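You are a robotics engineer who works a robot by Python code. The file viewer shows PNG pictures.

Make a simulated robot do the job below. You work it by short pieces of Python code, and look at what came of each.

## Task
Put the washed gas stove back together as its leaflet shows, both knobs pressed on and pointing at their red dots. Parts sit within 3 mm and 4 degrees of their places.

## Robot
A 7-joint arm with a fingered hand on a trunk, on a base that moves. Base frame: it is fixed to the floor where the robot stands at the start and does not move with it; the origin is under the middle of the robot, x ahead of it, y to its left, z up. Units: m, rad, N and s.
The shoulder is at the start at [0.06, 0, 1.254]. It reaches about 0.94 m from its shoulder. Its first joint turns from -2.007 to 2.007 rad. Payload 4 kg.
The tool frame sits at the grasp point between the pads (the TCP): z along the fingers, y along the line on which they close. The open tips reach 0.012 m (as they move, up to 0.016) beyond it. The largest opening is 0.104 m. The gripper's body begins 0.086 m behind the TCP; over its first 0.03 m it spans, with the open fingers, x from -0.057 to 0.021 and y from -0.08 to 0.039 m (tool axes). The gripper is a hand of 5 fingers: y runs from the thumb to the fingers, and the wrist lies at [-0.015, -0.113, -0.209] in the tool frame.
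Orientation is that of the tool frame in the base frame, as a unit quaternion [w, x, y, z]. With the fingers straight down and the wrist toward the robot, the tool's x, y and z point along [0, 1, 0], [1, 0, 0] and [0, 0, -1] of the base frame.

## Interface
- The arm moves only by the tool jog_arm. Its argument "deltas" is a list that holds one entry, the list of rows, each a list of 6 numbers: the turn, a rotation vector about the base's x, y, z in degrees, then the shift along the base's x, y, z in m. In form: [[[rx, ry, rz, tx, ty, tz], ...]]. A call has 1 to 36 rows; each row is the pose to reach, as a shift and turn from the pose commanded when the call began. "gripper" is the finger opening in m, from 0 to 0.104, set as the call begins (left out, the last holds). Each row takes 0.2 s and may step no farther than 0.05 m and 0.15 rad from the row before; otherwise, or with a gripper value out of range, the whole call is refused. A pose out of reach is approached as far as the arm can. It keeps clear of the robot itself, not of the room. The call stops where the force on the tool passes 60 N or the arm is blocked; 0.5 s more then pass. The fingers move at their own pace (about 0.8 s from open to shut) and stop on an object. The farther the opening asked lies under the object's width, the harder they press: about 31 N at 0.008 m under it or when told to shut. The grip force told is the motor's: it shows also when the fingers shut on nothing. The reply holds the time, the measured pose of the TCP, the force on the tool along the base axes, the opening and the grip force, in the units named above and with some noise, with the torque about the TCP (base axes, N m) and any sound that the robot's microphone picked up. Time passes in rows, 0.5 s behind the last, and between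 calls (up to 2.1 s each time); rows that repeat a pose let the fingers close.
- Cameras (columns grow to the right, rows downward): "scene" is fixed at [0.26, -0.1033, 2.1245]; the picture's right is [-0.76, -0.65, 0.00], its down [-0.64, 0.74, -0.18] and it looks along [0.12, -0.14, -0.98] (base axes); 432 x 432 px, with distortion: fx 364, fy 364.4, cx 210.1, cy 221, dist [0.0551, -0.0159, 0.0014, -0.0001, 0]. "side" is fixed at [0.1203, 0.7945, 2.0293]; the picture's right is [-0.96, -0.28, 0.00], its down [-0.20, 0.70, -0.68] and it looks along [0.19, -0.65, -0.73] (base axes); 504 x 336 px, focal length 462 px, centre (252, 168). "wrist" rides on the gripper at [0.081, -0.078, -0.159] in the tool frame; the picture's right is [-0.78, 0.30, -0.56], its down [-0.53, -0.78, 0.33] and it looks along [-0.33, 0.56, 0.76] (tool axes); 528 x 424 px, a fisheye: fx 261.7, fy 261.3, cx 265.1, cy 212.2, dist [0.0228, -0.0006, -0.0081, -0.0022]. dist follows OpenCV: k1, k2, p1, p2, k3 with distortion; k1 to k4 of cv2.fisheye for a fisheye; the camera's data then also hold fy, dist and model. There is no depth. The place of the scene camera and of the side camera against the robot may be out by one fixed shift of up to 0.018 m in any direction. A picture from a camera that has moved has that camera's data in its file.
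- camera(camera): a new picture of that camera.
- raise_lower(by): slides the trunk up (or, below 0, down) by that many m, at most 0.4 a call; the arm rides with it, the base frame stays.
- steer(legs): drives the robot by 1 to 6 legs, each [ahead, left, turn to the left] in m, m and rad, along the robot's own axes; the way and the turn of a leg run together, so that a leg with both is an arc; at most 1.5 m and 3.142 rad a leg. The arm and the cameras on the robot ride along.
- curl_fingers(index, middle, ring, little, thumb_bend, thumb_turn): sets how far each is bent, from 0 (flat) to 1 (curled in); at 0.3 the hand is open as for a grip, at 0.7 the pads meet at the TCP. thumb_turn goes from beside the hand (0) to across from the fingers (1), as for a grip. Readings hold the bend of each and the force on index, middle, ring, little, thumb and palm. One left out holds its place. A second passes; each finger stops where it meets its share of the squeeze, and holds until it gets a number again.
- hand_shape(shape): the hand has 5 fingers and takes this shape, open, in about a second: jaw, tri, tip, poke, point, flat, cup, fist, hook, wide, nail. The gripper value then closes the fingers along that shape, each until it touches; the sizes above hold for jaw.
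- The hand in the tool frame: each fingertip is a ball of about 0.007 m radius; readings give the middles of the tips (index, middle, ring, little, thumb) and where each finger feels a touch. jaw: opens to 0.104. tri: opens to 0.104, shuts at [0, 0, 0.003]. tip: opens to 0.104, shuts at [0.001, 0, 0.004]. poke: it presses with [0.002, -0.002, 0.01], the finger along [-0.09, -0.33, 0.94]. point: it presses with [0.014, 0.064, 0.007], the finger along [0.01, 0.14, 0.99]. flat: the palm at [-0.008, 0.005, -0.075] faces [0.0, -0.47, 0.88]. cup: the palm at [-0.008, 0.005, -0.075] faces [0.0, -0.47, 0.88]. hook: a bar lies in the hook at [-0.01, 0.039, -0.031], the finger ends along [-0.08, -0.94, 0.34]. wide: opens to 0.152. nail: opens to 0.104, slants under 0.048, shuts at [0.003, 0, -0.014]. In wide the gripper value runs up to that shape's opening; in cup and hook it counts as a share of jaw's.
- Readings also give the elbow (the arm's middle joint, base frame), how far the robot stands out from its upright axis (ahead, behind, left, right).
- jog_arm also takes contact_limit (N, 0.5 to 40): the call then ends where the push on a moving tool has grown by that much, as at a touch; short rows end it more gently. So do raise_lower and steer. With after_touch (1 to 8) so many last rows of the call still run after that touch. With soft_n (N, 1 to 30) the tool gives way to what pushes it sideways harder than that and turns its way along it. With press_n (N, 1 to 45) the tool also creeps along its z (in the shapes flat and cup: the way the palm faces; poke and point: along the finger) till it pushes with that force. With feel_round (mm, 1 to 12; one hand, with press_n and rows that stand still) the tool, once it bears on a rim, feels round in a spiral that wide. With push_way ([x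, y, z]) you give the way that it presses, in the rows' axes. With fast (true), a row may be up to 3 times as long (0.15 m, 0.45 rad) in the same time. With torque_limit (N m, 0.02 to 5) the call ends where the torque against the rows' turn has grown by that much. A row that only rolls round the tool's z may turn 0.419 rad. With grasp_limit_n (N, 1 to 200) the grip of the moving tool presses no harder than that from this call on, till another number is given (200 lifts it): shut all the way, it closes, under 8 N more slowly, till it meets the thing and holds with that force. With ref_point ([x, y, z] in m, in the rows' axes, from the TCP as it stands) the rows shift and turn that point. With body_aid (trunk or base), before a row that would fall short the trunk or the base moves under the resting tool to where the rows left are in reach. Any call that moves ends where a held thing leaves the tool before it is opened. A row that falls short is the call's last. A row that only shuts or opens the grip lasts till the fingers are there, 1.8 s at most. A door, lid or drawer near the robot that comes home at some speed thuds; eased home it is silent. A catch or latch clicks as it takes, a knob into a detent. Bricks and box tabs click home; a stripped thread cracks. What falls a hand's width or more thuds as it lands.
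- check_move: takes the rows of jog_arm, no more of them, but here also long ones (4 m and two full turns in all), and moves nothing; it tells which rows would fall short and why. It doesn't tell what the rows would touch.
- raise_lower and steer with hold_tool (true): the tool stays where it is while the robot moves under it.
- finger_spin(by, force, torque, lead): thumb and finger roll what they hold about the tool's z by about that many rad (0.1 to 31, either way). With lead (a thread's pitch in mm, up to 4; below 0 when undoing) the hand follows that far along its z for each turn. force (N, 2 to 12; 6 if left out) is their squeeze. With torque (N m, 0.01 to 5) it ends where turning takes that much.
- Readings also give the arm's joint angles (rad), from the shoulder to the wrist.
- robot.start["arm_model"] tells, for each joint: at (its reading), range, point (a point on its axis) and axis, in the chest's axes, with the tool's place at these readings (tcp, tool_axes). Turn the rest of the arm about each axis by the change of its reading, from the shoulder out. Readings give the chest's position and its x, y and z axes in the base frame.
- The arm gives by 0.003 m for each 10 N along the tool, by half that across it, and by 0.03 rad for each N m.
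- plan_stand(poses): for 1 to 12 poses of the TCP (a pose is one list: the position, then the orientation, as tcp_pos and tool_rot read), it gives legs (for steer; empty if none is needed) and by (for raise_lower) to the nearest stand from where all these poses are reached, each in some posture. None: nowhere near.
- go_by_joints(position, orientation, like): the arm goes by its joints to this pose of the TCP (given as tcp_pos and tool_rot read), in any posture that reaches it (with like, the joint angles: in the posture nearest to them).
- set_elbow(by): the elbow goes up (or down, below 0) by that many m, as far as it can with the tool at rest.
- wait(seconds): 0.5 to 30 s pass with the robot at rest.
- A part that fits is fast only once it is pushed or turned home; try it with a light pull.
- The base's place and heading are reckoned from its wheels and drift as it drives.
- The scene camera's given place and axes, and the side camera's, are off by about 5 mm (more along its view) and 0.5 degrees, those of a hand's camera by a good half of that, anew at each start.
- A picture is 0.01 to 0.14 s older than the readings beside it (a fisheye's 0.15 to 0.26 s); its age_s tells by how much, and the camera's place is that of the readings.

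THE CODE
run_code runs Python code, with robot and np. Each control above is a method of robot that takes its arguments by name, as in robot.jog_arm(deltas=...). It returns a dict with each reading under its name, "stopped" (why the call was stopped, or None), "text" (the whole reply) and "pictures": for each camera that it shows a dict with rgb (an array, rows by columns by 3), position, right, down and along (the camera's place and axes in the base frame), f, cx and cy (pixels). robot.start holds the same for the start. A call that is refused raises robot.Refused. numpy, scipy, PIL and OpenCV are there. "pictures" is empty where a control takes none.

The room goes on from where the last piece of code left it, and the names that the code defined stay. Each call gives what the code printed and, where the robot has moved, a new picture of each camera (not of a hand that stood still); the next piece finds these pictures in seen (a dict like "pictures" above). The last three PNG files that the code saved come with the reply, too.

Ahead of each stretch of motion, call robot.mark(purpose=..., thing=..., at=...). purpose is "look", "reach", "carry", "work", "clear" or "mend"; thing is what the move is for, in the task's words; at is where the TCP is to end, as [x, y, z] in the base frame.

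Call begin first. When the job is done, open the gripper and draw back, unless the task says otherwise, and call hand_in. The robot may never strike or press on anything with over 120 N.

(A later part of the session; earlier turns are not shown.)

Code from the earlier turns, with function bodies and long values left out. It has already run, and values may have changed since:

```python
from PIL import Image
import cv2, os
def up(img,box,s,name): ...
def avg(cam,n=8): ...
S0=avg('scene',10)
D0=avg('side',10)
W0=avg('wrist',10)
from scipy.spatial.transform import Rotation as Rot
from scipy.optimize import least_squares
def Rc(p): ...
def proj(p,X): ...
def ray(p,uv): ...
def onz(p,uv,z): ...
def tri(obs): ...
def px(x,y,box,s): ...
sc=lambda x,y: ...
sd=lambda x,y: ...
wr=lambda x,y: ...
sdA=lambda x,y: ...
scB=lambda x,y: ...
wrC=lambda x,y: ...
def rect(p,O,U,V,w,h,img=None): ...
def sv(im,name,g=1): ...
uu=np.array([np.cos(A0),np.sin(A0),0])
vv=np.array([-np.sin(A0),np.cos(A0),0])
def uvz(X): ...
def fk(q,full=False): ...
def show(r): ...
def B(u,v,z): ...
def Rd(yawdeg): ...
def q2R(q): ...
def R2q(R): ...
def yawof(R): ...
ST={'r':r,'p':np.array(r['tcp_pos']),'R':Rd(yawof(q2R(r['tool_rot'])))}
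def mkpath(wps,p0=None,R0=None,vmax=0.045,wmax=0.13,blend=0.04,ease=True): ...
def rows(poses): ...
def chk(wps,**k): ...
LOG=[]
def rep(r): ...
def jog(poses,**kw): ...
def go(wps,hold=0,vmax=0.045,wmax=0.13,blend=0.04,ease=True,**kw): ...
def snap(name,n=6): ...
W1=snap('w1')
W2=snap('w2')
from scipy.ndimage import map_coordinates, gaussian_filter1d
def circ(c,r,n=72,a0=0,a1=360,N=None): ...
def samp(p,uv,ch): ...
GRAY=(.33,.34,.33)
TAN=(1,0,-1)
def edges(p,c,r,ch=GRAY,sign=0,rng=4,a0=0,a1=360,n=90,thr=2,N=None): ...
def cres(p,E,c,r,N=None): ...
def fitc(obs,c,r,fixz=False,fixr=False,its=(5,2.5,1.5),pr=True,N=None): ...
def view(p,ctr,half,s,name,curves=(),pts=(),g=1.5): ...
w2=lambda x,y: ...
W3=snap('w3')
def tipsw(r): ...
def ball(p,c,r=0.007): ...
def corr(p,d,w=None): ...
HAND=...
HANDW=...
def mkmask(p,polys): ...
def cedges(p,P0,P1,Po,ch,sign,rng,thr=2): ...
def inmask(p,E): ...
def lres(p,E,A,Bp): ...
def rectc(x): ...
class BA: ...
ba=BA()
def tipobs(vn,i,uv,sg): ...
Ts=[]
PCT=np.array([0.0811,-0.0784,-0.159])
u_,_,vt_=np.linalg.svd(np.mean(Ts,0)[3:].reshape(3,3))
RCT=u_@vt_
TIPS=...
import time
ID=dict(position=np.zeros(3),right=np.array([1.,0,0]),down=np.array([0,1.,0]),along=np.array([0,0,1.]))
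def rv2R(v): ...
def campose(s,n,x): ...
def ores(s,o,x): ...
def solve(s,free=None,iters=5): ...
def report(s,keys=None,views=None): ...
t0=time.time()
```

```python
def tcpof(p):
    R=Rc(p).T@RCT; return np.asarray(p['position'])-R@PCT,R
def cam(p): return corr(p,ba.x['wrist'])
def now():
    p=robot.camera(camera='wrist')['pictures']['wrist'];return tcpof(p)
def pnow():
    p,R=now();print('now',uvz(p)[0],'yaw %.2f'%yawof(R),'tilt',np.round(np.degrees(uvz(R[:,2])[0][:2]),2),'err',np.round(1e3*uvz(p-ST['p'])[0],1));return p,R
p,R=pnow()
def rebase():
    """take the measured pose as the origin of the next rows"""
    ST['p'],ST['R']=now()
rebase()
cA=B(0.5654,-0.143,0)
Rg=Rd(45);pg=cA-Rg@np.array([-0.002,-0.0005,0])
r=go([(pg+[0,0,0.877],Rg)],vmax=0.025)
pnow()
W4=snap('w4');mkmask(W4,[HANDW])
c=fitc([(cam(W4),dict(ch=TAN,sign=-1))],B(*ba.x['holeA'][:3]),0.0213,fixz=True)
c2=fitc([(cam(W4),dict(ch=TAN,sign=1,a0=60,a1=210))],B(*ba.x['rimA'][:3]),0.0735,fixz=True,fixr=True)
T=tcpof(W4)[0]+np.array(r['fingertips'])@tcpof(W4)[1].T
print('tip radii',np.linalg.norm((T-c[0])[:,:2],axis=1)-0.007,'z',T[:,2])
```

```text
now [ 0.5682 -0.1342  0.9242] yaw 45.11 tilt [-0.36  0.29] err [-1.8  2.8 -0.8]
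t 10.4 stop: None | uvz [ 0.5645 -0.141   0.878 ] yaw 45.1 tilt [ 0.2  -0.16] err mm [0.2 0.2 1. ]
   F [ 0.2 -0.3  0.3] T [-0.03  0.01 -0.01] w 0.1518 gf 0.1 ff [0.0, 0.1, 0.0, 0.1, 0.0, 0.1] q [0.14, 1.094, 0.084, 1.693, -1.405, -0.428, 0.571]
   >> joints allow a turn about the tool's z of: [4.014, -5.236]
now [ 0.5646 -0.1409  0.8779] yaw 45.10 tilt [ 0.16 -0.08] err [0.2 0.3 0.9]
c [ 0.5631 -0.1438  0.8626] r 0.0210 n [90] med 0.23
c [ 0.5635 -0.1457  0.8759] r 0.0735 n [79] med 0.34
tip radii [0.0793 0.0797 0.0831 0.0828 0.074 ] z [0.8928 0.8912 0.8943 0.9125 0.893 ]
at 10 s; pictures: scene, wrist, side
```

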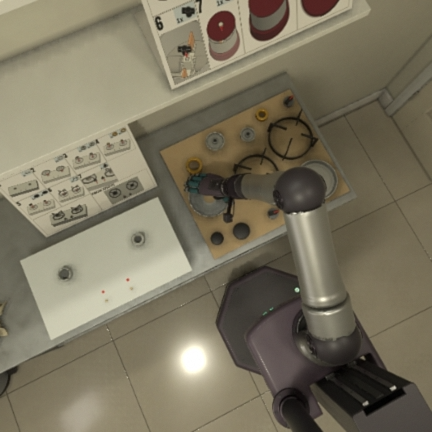

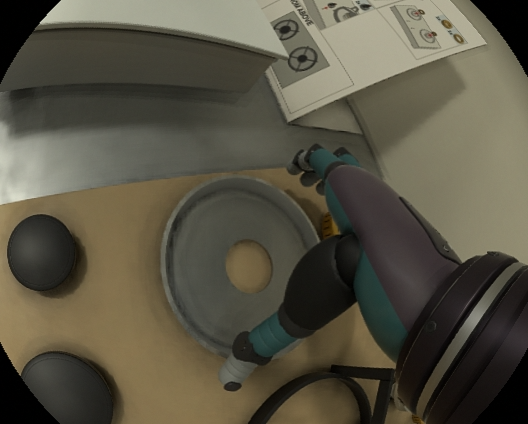

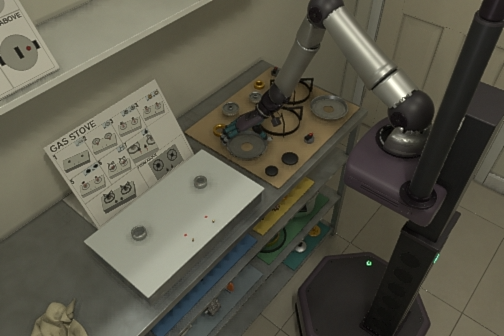

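```python
Wn=snap('w4b');mkmask(Wn,[HANDW])
print(W4['age_s'],Wn['age_s'],Wn['position']-W4['position'],np.abs(Wn['f32']-W4['f32']).mean())
for p in (W4,Wn,seen['wrist']):
    c=fitc([(cam(p),dict(ch=TAN,sign=-1))],B(*ba.x['holeA'][:3]),0.0213,fixz=True)
    print(p['age_s'],uvz(tcpof(p)[0]))
print(Wn['rs'])
```

```text
0.24 0.24 [0. 0. 0.] 0.53313303
c [ 0.5631 -0.1438  0.8626] r 0.0210 n [90] med 0.23
0.24 [[ 0.5646 -0.1409  0.8779]]
c [ 0.5631 -0.1438  0.8626] r 0.0210 n [90] med 0.24
0.24 [[ 0.5646 -0.1409  0.8779]]
c [ 0.5631 -0.1439  0.8626] r 0.0210 n [90] med 0.23
0.24 [[ 0.5646 -0.1409  0.8779]]
{'stopped': None, 'text': 'taken', 'taken': '', 'pictures': {'wrist': {'position': array([ 0.3638, -0.3011,  1.0366]), 'right': array([ 0.5698, -0.6004,  0.5612]), 'down': array([-0.5105, -0.7937, -0.3308]), 'along': array([ 0.644 , -0.0981, -0.7587]), 'f': 261.7, 'cx': 265.1, 'cy': 212.2, 'fy': 261.3, 'dist': array([ 0.0228, -0.0006, -0.0081, -0.0022]), 'model': 'fisheye', 'age_s': 0.24, 'rgb': array([[[0, 0, 0],
        [0, 0, 0],
        [1, 0, 0],
        ...,
        [2, 1, 2],
        [0, 0, 0],
        [0, 0, 0]],

       [[0, 0, 1],
        [1, 0, 1],
        [0, 0, 0],
        ...,
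        [0, 0, 0],
        [0, 0, 0],
        [0, 0, 0]],

       [[1, 0, 2],
        [1, 0, 1],
        [0, 0, 0],
        ...,
        [0, 1, 0],
        [1, 1, 0],
        [1, 1, 0]],

       ...,

       [[0, 0, 0],
        [1, 0, 0],
        [0, 0, 0],
        ...,
        [0, 0, 0],
        [1, 0, 0],
        [0, 0, 0]],

       [[0, 1, 1],
        [0, 0, 0],
        [0, 0, 0],
        ...,
        [1, 0, 1],
        [1, 0, 0],
        [1, 1, 1]],

       [[0, 0, 1],
        [0, 0, 0],
        [0, 0, 0],
        ...,
        [2, 1, 1],
        [0, 0, 0],
        [1, 1, 0]]], shape=(424, 528, 3), dtype=uint8)}}}
at 10 s; pictures: none, as the robot has not moved
```

```python
r=robot.wait(seconds=0.5);rep(r);pnow()
W5=snap('w5');mkmask(W5,[HANDW])
c=fitc([(cam(W5),dict(ch=TAN,sign=-1))],B(*ba.x['holeA'][:3]),0.0213,fixz=True)
c2=fitc([(cam(W5),dict(ch=TAN,sign=1,a0=60,a1=210))],B(*ba.x['rimA'][:3]),0.0735,fixz=True,fixr=True)
for n in ('w2','w3'): ba.sig['v'+n]=np.array([.003]*3+[.003]*3)
ba.sig['vw1']=np.array([.002]*3+[.002]*3)
ba.addview('w5',W5,'wrist')
ba.obs+=[dict(t='line',k='board',i=2,v='w5',ch=TAN,s=-1),dict(t='circ',k='holeA',v='w5',ch=TAN,s=-1,n=40),dict(t='circ',k='rimA',v='w5',ch=TAN,s=1,n=50,sg=.7),dict(t='line',k='stove',i=0,v='w5',ch=GRAY,s=-1)]
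ba.obs.append(dict(t='line',k='stove',i=0,v='w3',ch=GRAY,s=-1))
ba.obs=[o for o in ba.obs if not(o['v']=='w3' and o['k']=='stove' and o['i']==1)]
for rng in (4,2): ba.extract(rng);ba.solve()
ba.report(views=['w2','w3','w5'])
```

```text
t 10.9 stop: None | uvz [ 0.5644 -0.1412  0.8778] yaw 45.1 tilt [ 0.11 -0.02] err mm [0.  0.1 0.8]
   F [-0.1 -0.6 -0.1] T [-0.04  0.03  0.02] w 0.1518 gf 0.1 ff [0.0, 0.0, 0.1, 0.0, 0.0, 0.0] q [0.14, 1.094, 0.082, 1.693, -1.403, -0.429, 0.571]
   >> mean force: [-0.1, 0.12, -0.06]
now [ 0.5644 -0.141   0.8778] yaw 45.10 tilt [ 0.17 -0.09] err [0.1 0.2 0.8]
c [ 0.5658 -0.1436  0.8626] r 0.0215 n [90] med 0.13
c [ 0.5656 -0.144   0.8759] r 0.0735 n [90] med 0.19
w2 board 0 13 -0.03/0.21 | w2 board 1 16 -0.00/0.02 | w2 board 2 24 0.00/0.12 | w2 board 3 24 -0.02/0.08 | w2 holeA  30 -0.17/0.22 | w2 rimA  32 -0.02/0.15 | w2 holeB  21 0.11/0.11 | w2 rimB  23 0.06/0.26 | w3 board 2 21 0.01/0.10 | w3 holeA  30 -0.00/0.12 | w3 rimA  27 -0.02/0.12 | w5 board 2 17 0.00/0.11 | w5 holeA  40 0.13/0.28 | w5 rimA  28 0.03/0.14 | w5 stove 0 21 0.02/0.33 | w3 stove 0 25 -0.12/0.25 | 
wrist [-1.3  1.1 -0.7  0.3  1.7  2.5] [1.6 1.5 1.7 0.4 0.4 0.9]
scene [-3.8  1.2  2.3  1.7  0.1  6.7] [2.9 2.6 2.4 3.2 3.3 5. ]
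side [ 0.4  1.3 -4.8 -0.9 -0.2  0.1] [1.8 2.3 2.1 3.2 3.2 5.6]
shift [-1.3 -4.3 -3.7] [4.  3.8 4.9]
odo [ 4.  -2.  -3.5] [1.3 1.4 1.7]
thick [2.9] [0.6]
vw0 [-0.2 -0.5 -0.1  0.  -0.   0.1] [0.7 0.6 0.7 0.3 0.3 0.3]
vw1 [-1.3  1.   0.9  0.8 -0.5  0.3] [1.4 1.4 1.4 1.5 1.5 1.3]
vw2 [ 1.8  1.4  2.7  0.6 -1.5 -0.6] [1.8 1.4 1.4 0.8 0.9 0.6]
vw3 [-1.   1.3 -0.9  0.4 -0.5 -1.3] [2.5 2.3 1.7 0.6 0.7 0.5]
vs [ 0.  0. -0. -0. -0. -0.] [0.7 0.7 0.7 0.3 0.3 0.3]
vd [-0.  0.  0.  0.  0.  0.] [0.7 0.7 0.7 0.3 0.3 0.3]
board [ 579.9 -329.4  219.1  268.9   -3.6  858.5] [1.1 0.6 0.6 0.6 2.2 1.1]
stove [498.7 259.1 134.9 239.6 -19.2 935.7] [1.2 1.1 0.4 0.7 2.6 0.9]
holeA [ 565.9 -143.5  861.8   21.4] [0.9 0.4 1.  0.1]
rimA [ 565.6 -143.6  875.    73.2] [0.9 0.5 1.  0.3]
holeB [ 447.  -506.3  861.9   20.6] [1.2 1.  1.2 0.2]
rimB [ 447.5 -506.3  873.9   73.9] [1.2 1.  1.2 0.4]
vw5 [ 0.2  0.3 -0.2 -0.1  0.  -0.1] [0.7 0.7 0.7 0.3 0.3 0.3]
at 11 s; pictures: scene, wrist, side
```

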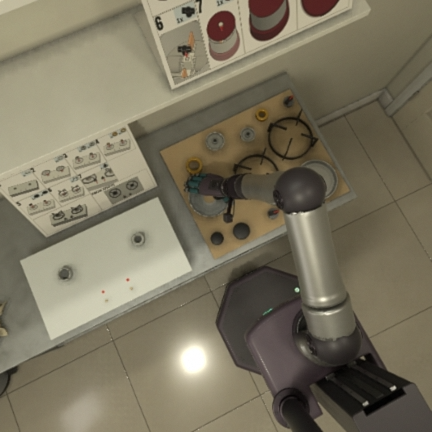

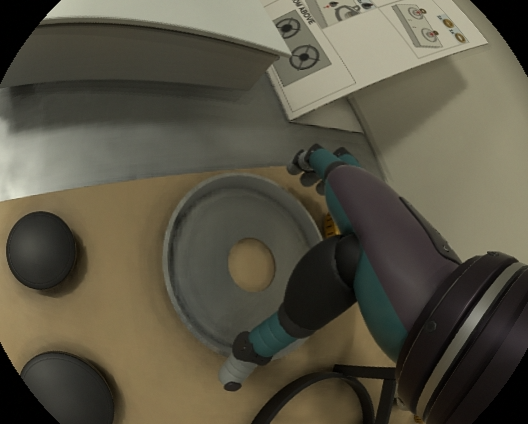

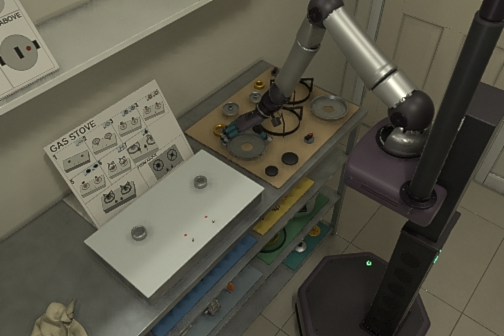

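```python
rebase()
cA=B(0.5657,-0.1436,0);Rg=ST['R'];pg=cA-Rd(45)@np.array([-0.002,-0.0005,0])
zs=[0.873,0.868,0.863,0.859,0.856,0.854,0.852,0.850,0.848]
ps=[(pg+[0,0,z],Rd(45)) for z in zs]
ps+=[(pg+[0,0,0.851],Rd(45))]*2
r=jog(ps,contact_limit=2.5,after_touch=2)
print(r['text']);pnow()
```

```text
t 13.4 stop: None | uvz [ 0.5668 -0.1408  0.8631] yaw 44.9 tilt [ 0.22 -0.04] err mm [ 2.2  1.  12.1]
   F [ 0.8  0.6 -0.3] T [ 0.01 -0.02  0.  ] w 0.1518 gf 0.1 ff [0.0, 0.1, 0.1, 0.0, 0.0, 0.1] q [0.14, 1.136, 0.082, 1.665, -1.381, -0.431, 0.541]
   >> joints allow a turn about the tool's z of: [4.014, -5.236]
   >> a touch in row 6; it went on from row 10
time_s: 13.4
tcp_pos: [0.4698, -0.347, 0.8631]
tool_rot: [0.002, 0.556, 0.831, 0.0]
ft_force: [1.0, 0.2, -0.3]
ft_torque: [0.0, -0.02, 0.0]
grip_width: 0.1518
grip_force: 0.1
shape: wide
bend: [0.14, 0.16, 0.13, 0.01, 0.0, 1.0]
finger forces: [0.0, 0.1, 0.1, 0.0, 0.0, 0.1]
fingertips: [[0.0067, 0.0828, -0.0148], [-0.0112, 0.083, -0.0132], [-0.0271, 0.0831, -0.0162], [-0.0452, 0.0761, -0.0348], [0.0007, -0.0832, -0.0152]]
joint angles: [0.14, 1.136, 0.082, 1.665, -1.381, -0.431, 0.541]
elbow: [0.2517, -0.3681, 1.401]
joints allow a turn about the tool's z of: [4.014, -5.236]
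a touch in row 6; it went on from row 10
trunk travel left (down, up): [-0.835, 0.155]
robot x, y, heading: [-0.074, -0.1812, -0.399]
stands out: [0.661, 0.276, 0.276, 0.276]
chest position: [-0.0725, -0.1841, 1.2541]
chest axes: [[0.9217, -0.3879, -0.0019], [0.3879, 0.9217, -0.0005], [0.002, -0.0003, 1.0]]
now [ 0.5665 -0.1424  0.8635] yaw 45.12 tilt [0.11 0.  ] err [ 1.9 -0.5 12.5]
at 13 s; pictures: scene, wrist, side
```

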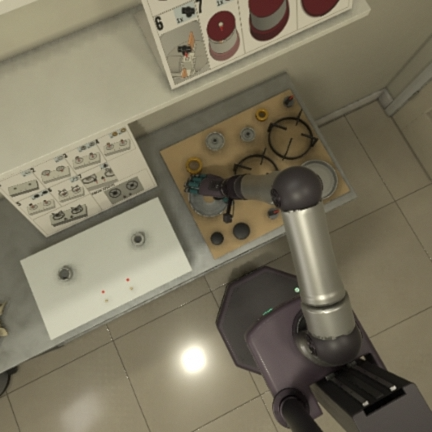

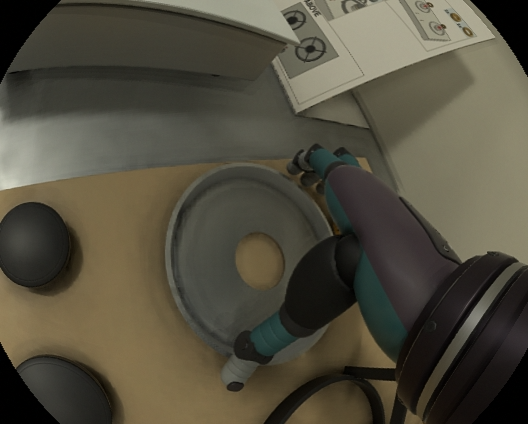

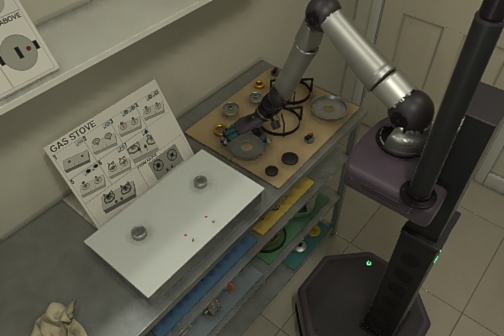

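```python
W6=snap('w6');mkmask(W6,[HANDW])
c=fitc([(cam(W6),dict(ch=TAN,sign=-1))],B(*ba.x['holeA'][:3]),0.0213,fixz=True)
c2=fitc([(cam(W6),dict(ch=TAN,sign=1,a0=60,a1=210))],B(*ba.x['rimA'][:3]),0.0735,fixz=True,fixr=True)
p,R=tcpof(W6);T=p+np.array(r['fingertips'])@R.T
print('tip radii',np.linalg.norm((T-c[0])[:,:2],axis=1)-0.007,'z',T[:,2])
view(cam(W6),T[4],(60,50),9,'a.png',[ball(W6,t) for t in T]+[circ(c2[0],c2[1],200)])
view(cam(W6),T[1],(50,45),10,'b.png',[ball(W6,t) for t in T]+[circ(c2[0],c2[1],200)],g=2)
D1=avg('side',6);view(D1,np.array([243,138]),(40,32),14,'c.png',g=1.8);
```

```text
c [ 0.5673 -0.144   0.8618] r 0.0217 n [90] med 0.13
c [ 0.5667 -0.1441  0.875 ] r 0.0735 n [90] med 0.13
tip radii [0.0768 0.0771 0.0804 0.0811 0.0756] z [0.8784 0.8769 0.8799 0.8985 0.8786]
a.png origin (170, 323) scale 9
b.png origin (257, 134) scale 10
c.png origin (203, 106) scale 14
at 13 s; pictures: a.png, b.png, c.png
```

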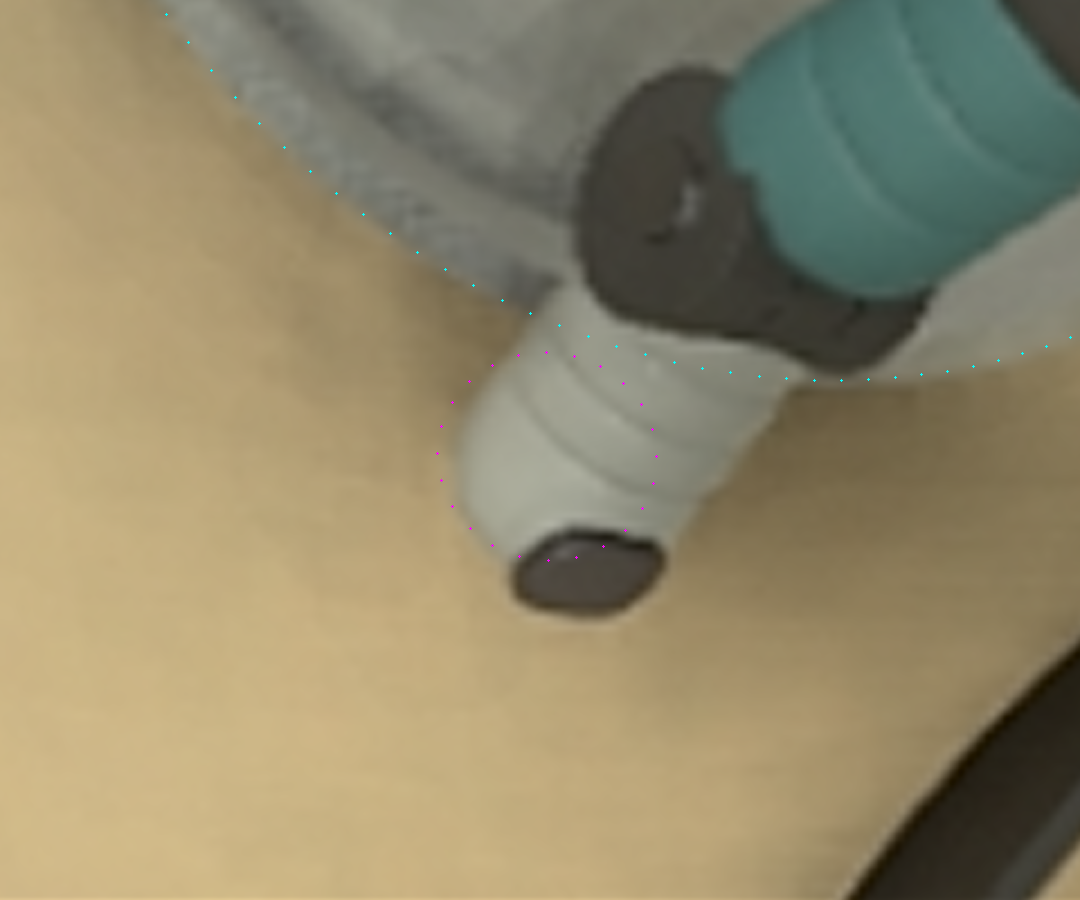

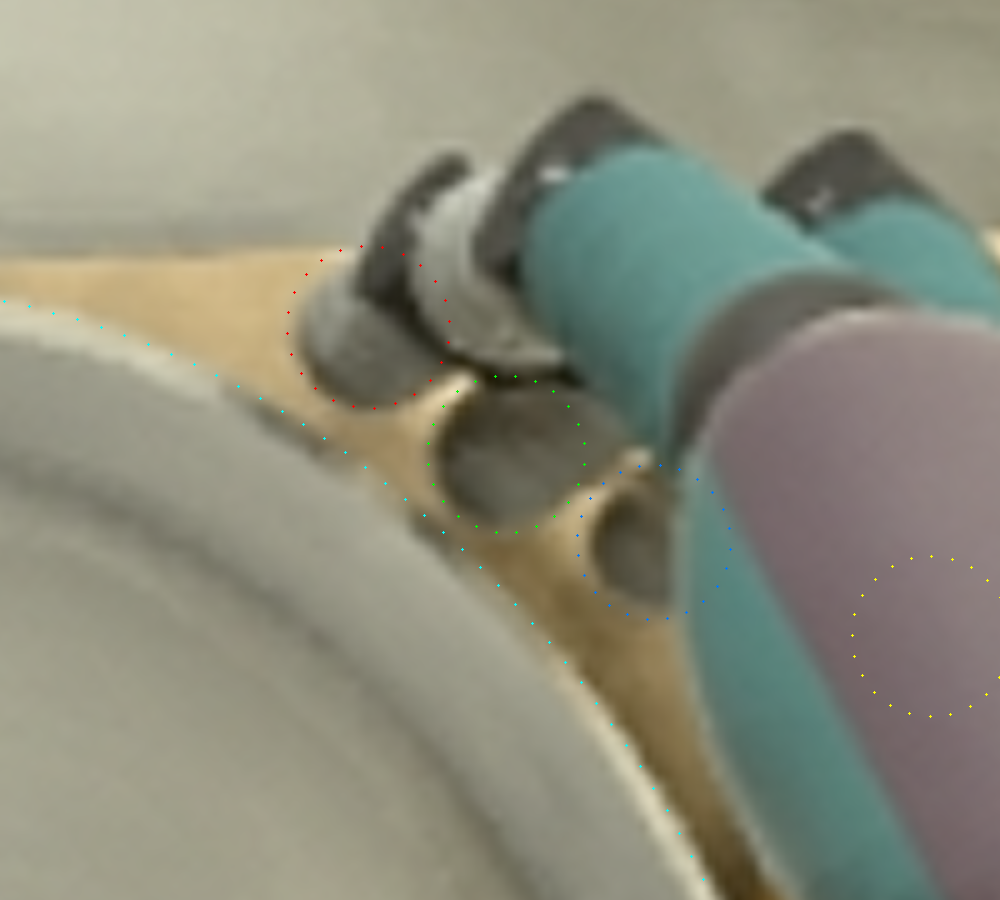

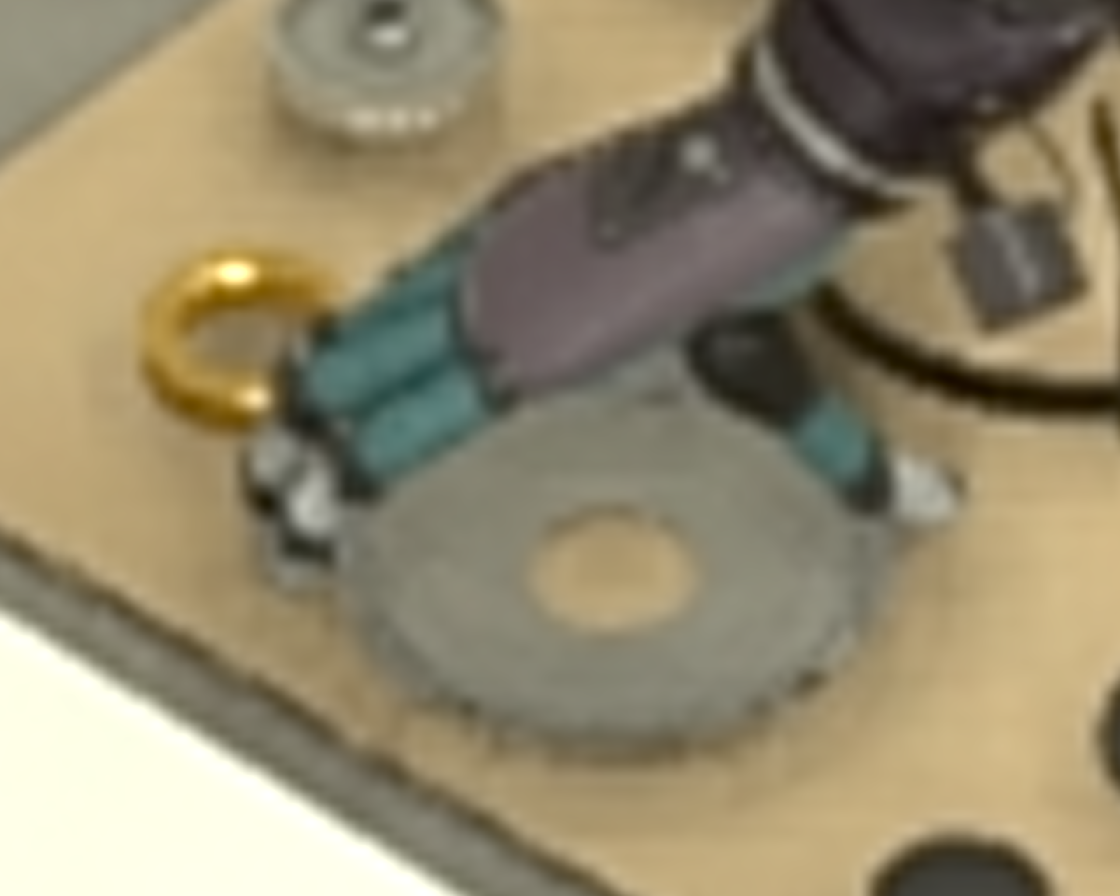

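```python
P5=cam(W5);cc=B(0.5657,-0.1436,0)
def radial(p,cc,ang,z,rr=np.arange(0.05,0.082,0.0005)):
    a=np.radians(ang);X=cc+np.array([0,0,z])+rr[:,None]*(np.cos(a)*uu+np.sin(a)*vv);return rr,samp(p,proj(p,X),GRAY)
def top(p,c,half,z,name,res=0.00015,g=1.5,curves=()):
    """view from above on the plane z; up = u, left = v"""
    n=int(2*half/res);O=c*[1,1,0]+[0,0,z]+half*uu+half*vv
    o=rect(p,O,-2*half*vv,-2*half*uu,n,n);o=np.ascontiguousarray(np.clip(255*(np.clip(o,0,255)*g/255)**0.8,0,255).astype(np.uint8))
    cols=[(255,0,0),(0,255,0),(0,120,255),(255,255,0),(255,0,255),(0,255,255)]
    for i,cv in enumerate(curves):
        for X in np.atleast_2d(cv):
            X=onz(p,proj(p,X),z)[0];cv2.circle(o,(int((O-X)@vv/res),int((O-X)@uu/res)),1,cols[i%6],-1)
    if name: Image.fromarray(o).save(name);print(name,'top-left u,v',uvz(O)[0],'res',res)
    return o
top(P5,cc,0.085,0.8618,'a.png',g=2,curves=[circ(cc+[0,0,0.8618],x,60) for x in(0.060,0.064,0.068)]);
top(P5,cc,0.085,0.875,'b.png',g=2,curves=[circ(cc+[0,0,0.875],x,60) for x in(0.0705,0.0735)]);
fitc([(P5,dict(ch=GRAY,sign=1,a0=40,a1=210,thr=1))],cc+[0,0,0.875],0.0705,fixz=True,its=(2,1.5));
fitc([(P5,dict(ch=GRAY,sign=-1,a0=10,a1=210,thr=.7))],cc+[0,0,0.8618],0.0655,fixz=True,its=(3,1.5));
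```

```text
a.png top-left u,v [ 0.6507 -0.0586  0.8618] res 0.00015
b.png top-left u,v [ 0.6507 -0.0586  0.875 ] res 0.00015
c [ 0.5661 -0.1437  0.875 ] r 0.0702 n [84] med 0.12
c [ 0.5664 -0.1435  0.8618] r 0.0641 n [66] med 0.40
at 13 s; pictures: a.png, b.png
```

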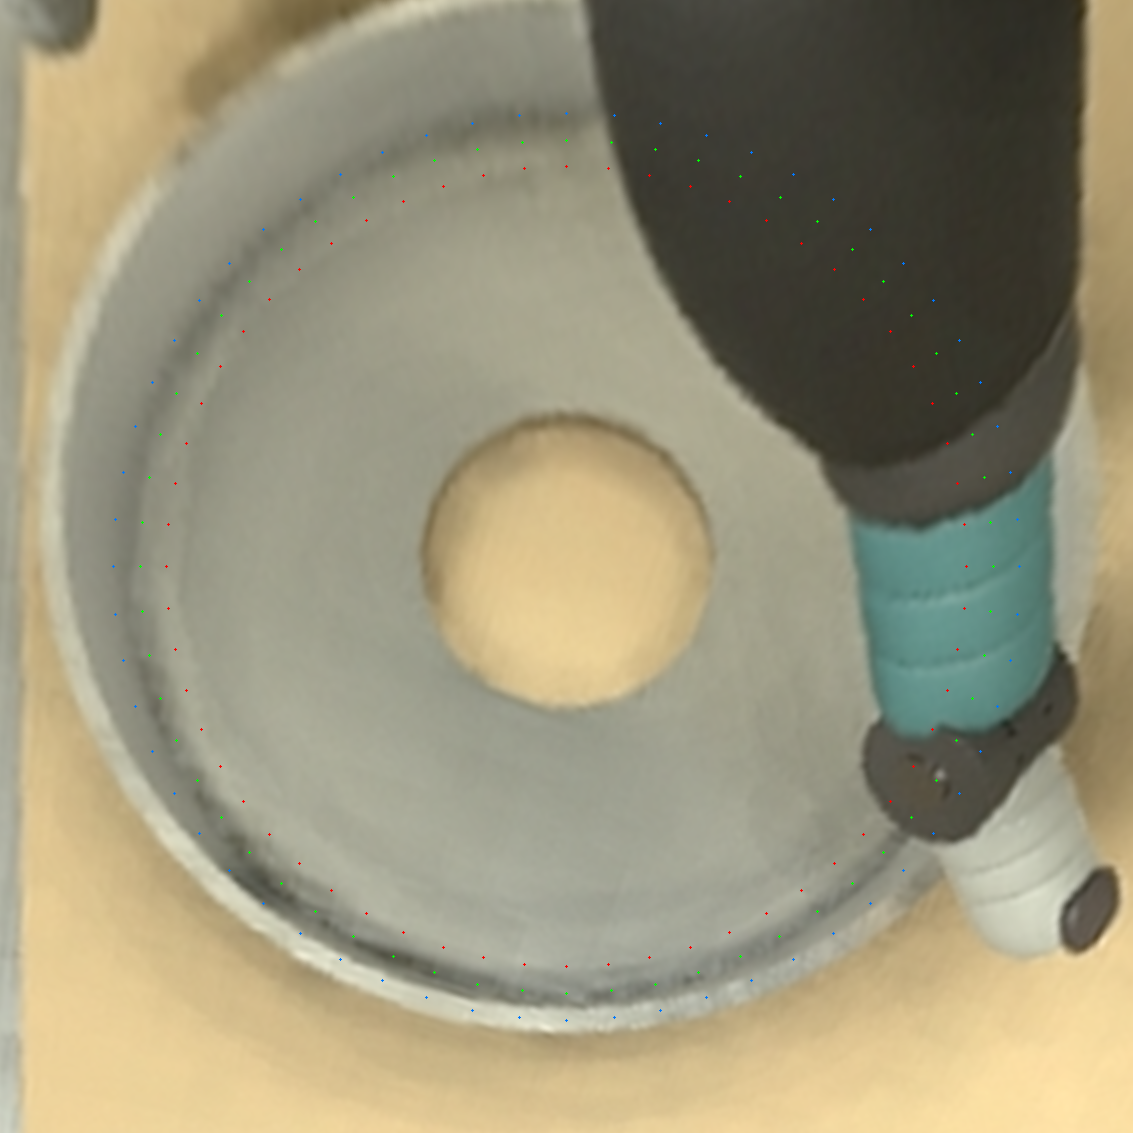

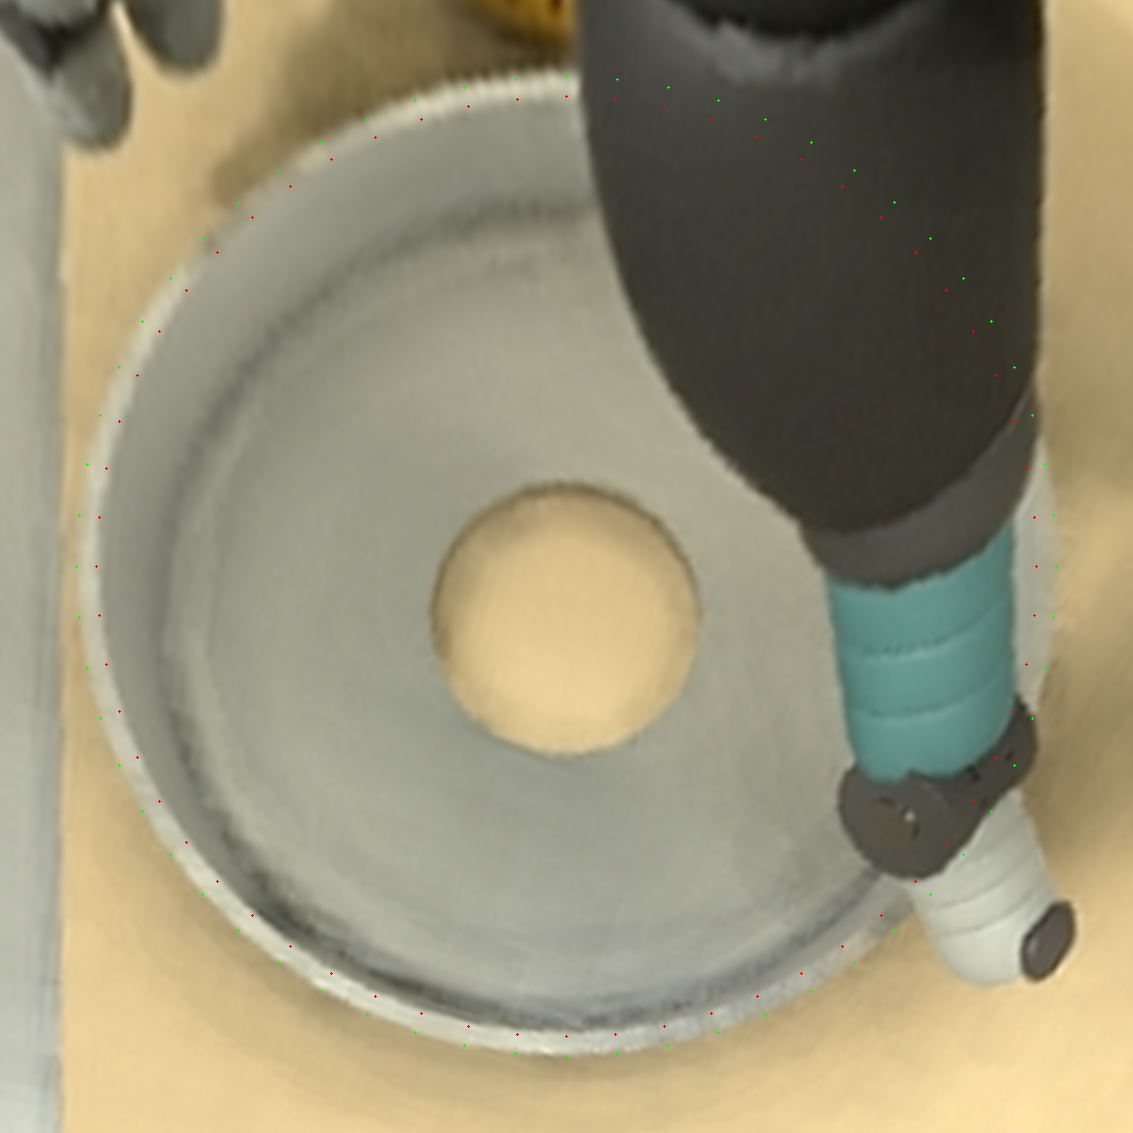

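```python
def Rt(yaw,t):
    R=Rd(yaw);t=np.radians(t);up_=np.array([0,0,1.]);y=R[:,1]*np.cos(t)+up_*np.sin(t);z=R[:,2]*np.cos(t)+R[:,1]*np.sin(t);return np.stack([R[:,0],y,z],1)
def jog(poses,**kw):
    r=robot.jog_arm(deltas=[rows(poses)],**kw);ST['p'],ST['R']=poses[-1][0].copy(),poses[-1][1].copy()
    rep(r);LOG.append(r);rebase();return r
def hd(yaw): return Rd(yaw)[:,1]
rebase()
cA=B(0.5664,-0.1438,0);yawA=35;Rg=Rt(yawA,20)
pin=cA-hd(yawA)*0.0700+[0,0,0.8694]      # middle between the shut tips
pg=pin-Rg@np.array([-0.002,0,0.0035])
robot.mark(purpose='mend',thing='drip tray',at=pg.tolist())
wps=[(ST['p']+[0,0,0.04],None),(pg-Rg[:,2]*0.065,Rg)]
chk(wps+[(pg,Rg)])
r=go(wps,blend=0.02)
r=robot.hand_shape(shape='tri');rep(r);print(r['fingertips'],r['bend']);rebase()
r=go([(pg-Rg[:,2]*0.022,Rg)],gripper=0.014,vmax=0.014,hold=2);print(r['fingertips'],r['bend']);pnow()
W7=snap('w7');mkmask(W7,[])
p,R=tcpof(W7);T=p+np.array(r['fingertips'])@R.T
print('tip radii',np.linalg.norm((T-cA)[:,:2],axis=1),'z',T[:,2])
view(cam(W7),pin,(120,110),5,'a.png',[ball(W7,t) for t in T]+[circ(cA+[0,0,.875],.0735,200)],g=1.8);
```

```text
every row is in reach
fingertips at the last pose, as now bent (base frame): [[0.468, -0.342, 0.915], [0.472, -0.359, 0.913], [0.475, -0.375, 0.916], [0.466, -0.395, 0.931], [0.317, -0.381, 0.858]]
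t 14.9 stop: None | uvz [ 0.4879 -0.197   0.9348] yaw 34.8 tilt [15.85 11.11] err mm [-0.8 -1.2  1. ]
   F [ 0.6 -0.4  0.1] T [ 0.06 -0.01  0.01] w 0.1518 gf 0.0 ff [0.0, 0.1, 0.0, 0.1, 0.1, 0.0] q [0.403, 1.002, 0.035, 2.098, -1.012, -0.946, 0.024]
   >> joints allow a turn about the tool's z of: [6.283, -4.887]
t 15.8 stop: None | uvz [ 0.4881 -0.197   0.9338] yaw 34.7 tilt [15.78 11.25] err mm [ 0.2 -2.  -0.7]
   F [ 0.1  0.3 -0.3] T [ 0.04 -0.01  0.02] w 0.1015 gf 0.0 ff [0.1, 0.0, 0.0, 0.0, 0.0, 0.0] q [0.405, 1.0, 0.035, 2.1, -1.018, -0.944, 0.03]
[[0.0086, 0.0587, 0.0024], [-0.0092, 0.0601, 0.0034], [-0.0253, -0.0059, -0.0489], [-0.0372, -0.009, -0.0553], [0.0021, -0.0608, 0.0007]] [0.31, 0.3, 0.91, 0.92, 0.3, 0.97]
t 17.9 stop: None | uvz [ 0.5041 -0.1861  0.892 ] yaw 35.0 tilt [16.05 11.07] err mm [ 3.3  1.3 -1.4]
   F [-2.   0.3 -0.1] T [ 0.04 -0.01  0.02] w 0.0128 gf 0.0 ff [0.0, 0.0, 0.0, 0.0, 0.1, 0.0] q [0.37, 1.143, 0.051, 1.998, -0.944, -0.956, -0.035]
   >> mean force: [0.1, -0.08, 0.0]
   >> joints allow a turn about the tool's z of: [6.283, -4.887]
[[0.0068, 0.0109, 0.0026], [-0.0082, 0.0104, 0.0028], [-0.0248, -0.0069, -0.0569], [-0.0355, -0.0084, -0.063], [0.001, -0.0098, 0.0007]] [0.68, 0.69, 0.96, 0.97, 0.65, 1.0]
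now [ 0.5022 -0.1866  0.8917] yaw 34.96 tilt [16.03 11.08] err [0. 0. 0.]
tip radii [0.0665 0.0667 0.1055 0.1117 0.0861] z [0.8929 0.8926 0.9429 0.9481 0.8877]
a.png origin (126, 155) scale 5
at 18 s; pictures: scene, wrist, side, a.png
```

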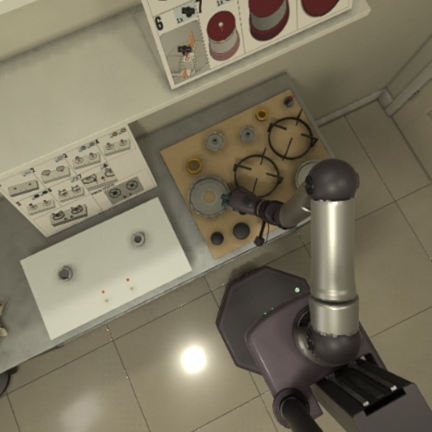

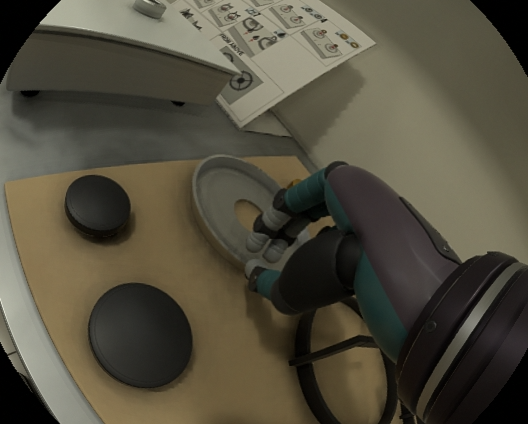

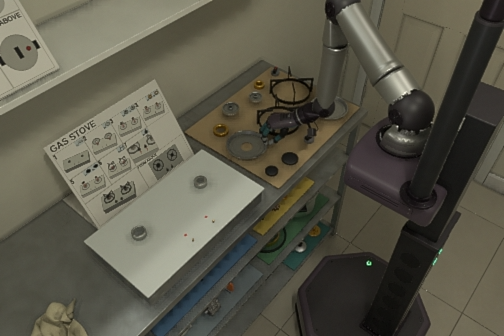

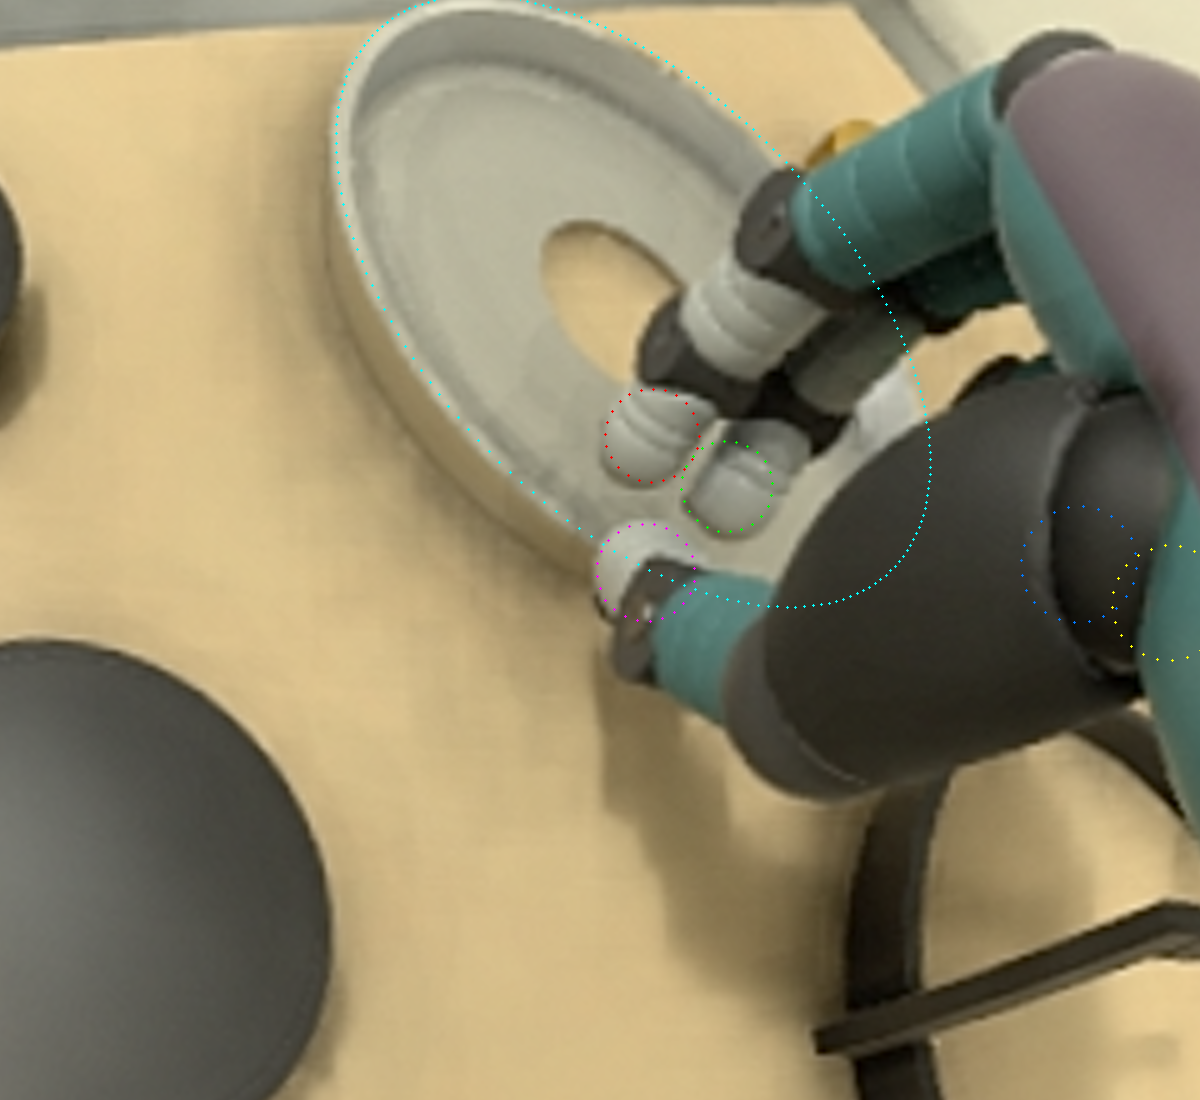

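```python
HANDS=np.array([[240,232],[255,212],[274,186],[322,160],[345,160],[365,165],[528,250],[528,424],[395,424],[392,360],[350,308],[290,320],[265,305],[245,294],[240,265]],np.int32)
mkmask(W7,[HANDS])
def cylpts(pos,v,a):
    """silhouette of an upright cylinder v=(u,v,ztop,r,h) at angles a"""
    n=np.cos(a)[:,None]*uu+np.sin(a)[:,None]*vv;X=B(*v[:3])+v[3]*n
    near=np.sum((pos-X)*n,1)>0;X[near,2]-=v[4];return X,n,near
_ores=ores
def ores(s,o,x):
    if o['t']!='cyl': return _ores(s,o,x)
    pos,R=campose(s,o['v'],x);d=o['D']@R;f=s.views[o['v']][0]['f'];v=x[o['k']]
    c=np.tile(B(*v[:3]),(len(d),1));c[o['near'],2]-=v[4]
    X=pos+d*((c[:,2]-pos[2])/d[:,2])[:,None];q=X-c;q/=np.linalg.norm(q,axis=1,keepdims=True)
    tg=np.stack([-q[:,1],q[:,0],0*q[:,0]],1);n=np.cross(c+q*v[3]-pos,tg);n/=np.linalg.norm(n,axis=1,keepdims=True)
    return np.sum(n*d,1)*f/o.get('sg',.5)
_extract=BA.extract
def extract(s,rng,only=None):
    allo=s.obs;s.obs=[o for o in allo if o['t'] in('line','circ')];_extract(s,rng,only);s.obs=allo
    for o in allo:
        if o['t']!='cyl' or o.get('frozen') or (only and o['v'] not in only): continue
        p=s.cam(o['v']);a=np.radians(np.linspace(*o.get('a',(0,354)),o.get('n',40)));X,n,near=cylpts(p['position'],s.x[o['k']],a)
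        tg=np.cross([0,0,1.],n);Es=[cedges(p,X[m],X[m]+tg[m]*1e-4,X[m]+n[m]*1e-3,o['ch'],o['s'],rng) if m.any() else np.zeros((0,2)) for m in(near,~near)]
        o['E']=np.concatenate(Es);o['near']=np.arange(len(o['E']))<len(Es[0])
BA.extract=extract
for o in ba.obs: o['frozen']=True
ba.addview('w7',W7,'wrist')
ba.par('capS',[.4205,-.097,.872,.0225,.003],[.1,.1,.1,.1,.003]);ba.par('capL',[.407,-.185,.872,.030,.003],[.1,.1,.1,.1,.003])
ba.par('holeA2',ba.x['holeA'],[.003,.003,.1,.1]);ba.par('rimA2',ba.x['rimA'],[.003,.003,.1,.1])
for k in('hole','rim'): ba.extra.append((lambda x,c,k=k:(x[k+'A2'][2:]-x[k+'A'][2:])/1e-4,[k+'A',k+'A2']))
RED=(1,0,0)
for v in('w1','w2','w3','w5','w7'):
    for k in('capS','capL'):
        if not(v=='w7' and k=='capS'): ba.obs.append(dict(t='cyl',k=k,v=v,ch=RED,s=1,n=40 if v!='w1' else 16,sg=.7))
ba.obs+=[dict(t='line',k='board',i=i,v='w7',ch=TAN,s=-1) for i in(1,2,3)]
ba.obs+=[dict(t='line',k='stove',i=0,v='w7',ch=GRAY,s=-1,sg=1),dict(t='circ',k='holeA2',v='w7',ch=TAN,s=-1,n=30),dict(t='circ',k='rimA2',v='w7',ch=TAN,s=1,a=(-10,110),sg=.7),dict(t='circ',k='rimA2',v='w7',ch=GRAY,s=-1,a=(130,190),n=20,sg=.7)]
for rng in (6,3,2): ba.extract(rng);ba.solve(iters=3)
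ba.report(views=['w5','w7'])
view(cam(W7),np.array([135,280]),(95,120),5,'a.png',[cylpts(cam(W7)['position'],ba.x[k],np.linspace(0,6.28,80))[0] for k in('capS','capL')],g=2.5);
view(cam(W7),B(*ba.x['capS'][:3]),(45,45),12,'b.png',g=4);
```

```text
w5 board 2 17 -0.04/0.10 | w5 holeA  40 0.14/0.28 | w5 rimA  28 -0.01/0.15 | w5 stove 0 21 0.05/0.30 | w5 capS  39 -0.11/0.21 | w5 capL  17 -0.25/0.41 | w7 capL  40 0.01/0.11 | w7 board 1 1 -0.08/0.08 | w7 board 2 26 0.00/0.12 | w7 board 3 8 -0.04/0.13 | w7 stove 0 26 -0.01/0.11 | w7 holeA2  15 -0.11/0.13 | w7 rimA2  19 0.01/0.13 | w7 rimA2  20 0.02/0.14 | 
wrist [-0.7  0.3 -0.5  0.5  1.9  2.8] [1.4 1.3 1.6 0.4 0.4 0.7]
scene [-3.6  0.9  2.2  1.7  0.1  6.4] [2.8 2.5 2.3 3.1 3.3 5. ]
side [ 0.1  1.1 -4.8 -1.1 -0.2 -0.8] [1.8 2.1 2.1 3.2 3.2 5.5]
shift [-1.  -3.7 -3.3] [3.9 3.8 4.9]
odo [ 3.7 -2.3 -4.1] [1.2 1.3 1.6]
thick [2.8] [0.5]
vw0 [-0.2 -0.4 -0.1  0.  -0.   0.1] [0.7 0.6 0.7 0.3 0.3 0.3]
vw1 [-1.6  1.5  0.4  0.3 -0.7  0.1] [1.4 1.4 1.3 1.3 1.4 1.2]
vw2 [ 1.4  1.4  2.   0.5 -1.7 -1.1] [1.6 1.3 1.1 0.6 0.7 0.5]
vw3 [-2.1  2.3 -1.6  0.4 -0.3 -1.1] [2.3 2.  1.1 0.5 0.6 0.4]
vs [ 0.  0. -0. -0. -0. -0.] [0.7 0.7 0.7 0.3 0.3 0.3]
vd [-0.  0.  0.  0.  0.  0.] [0.7 0.7 0.7 0.3 0.3 0.3]
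board [ 580.3 -329.6  219.4  269.2   -4.1  857.5] [0.9 0.5 0.5 0.5 2.  0.7]
stove [499.2 259.6 135.1 239.8 -19.8 935.3] [1.1 1.  0.3 0.6 2.3 0.6]
holeA [ 566.2 -143.7  861.2   21.4] [0.7 0.4 0.7 0.1]
rimA [ 565.9 -143.7  874.4   73.4] [0.7 0.4 0.8 0.2]
holeB [ 447.1 -506.7  861.    20.6] [1.1 0.9 1.  0.2]
rimB [ 447.7 -506.7  873.    73.9] [1.1 0.9 1.  0.3]
vw5 [ 0.2  0.4 -0.3 -0.1 -0.1 -0.2] [0.7 0.6 0.6 0.3 0.2 0.2]
vw7 [ 0.2 -0.2  0.3  0.1  0.2  0.1] [0.7 0.6 0.6 0.3 0.2 0.3]
capS [422.2 -99.3 869.8  22.9   5.1] [0.6 0.5 0.9 0.1 0.9]
capL [ 407.2 -186.7  870.5   30.     5.5] [0.7 0.4 0.7 0.1 0.9]
holeA2 [ 567.1 -143.4  861.2   21.4] [1.  0.5 0.7 0.1]
rimA2 [ 565.6 -143.8  874.4   73.4] [1.  0.6 0.8 0.2]
a.png origin (40, 160) scale 5
b.png origin (53, 156) scale 12
at 18 s; pictures: a.png, b.png
```

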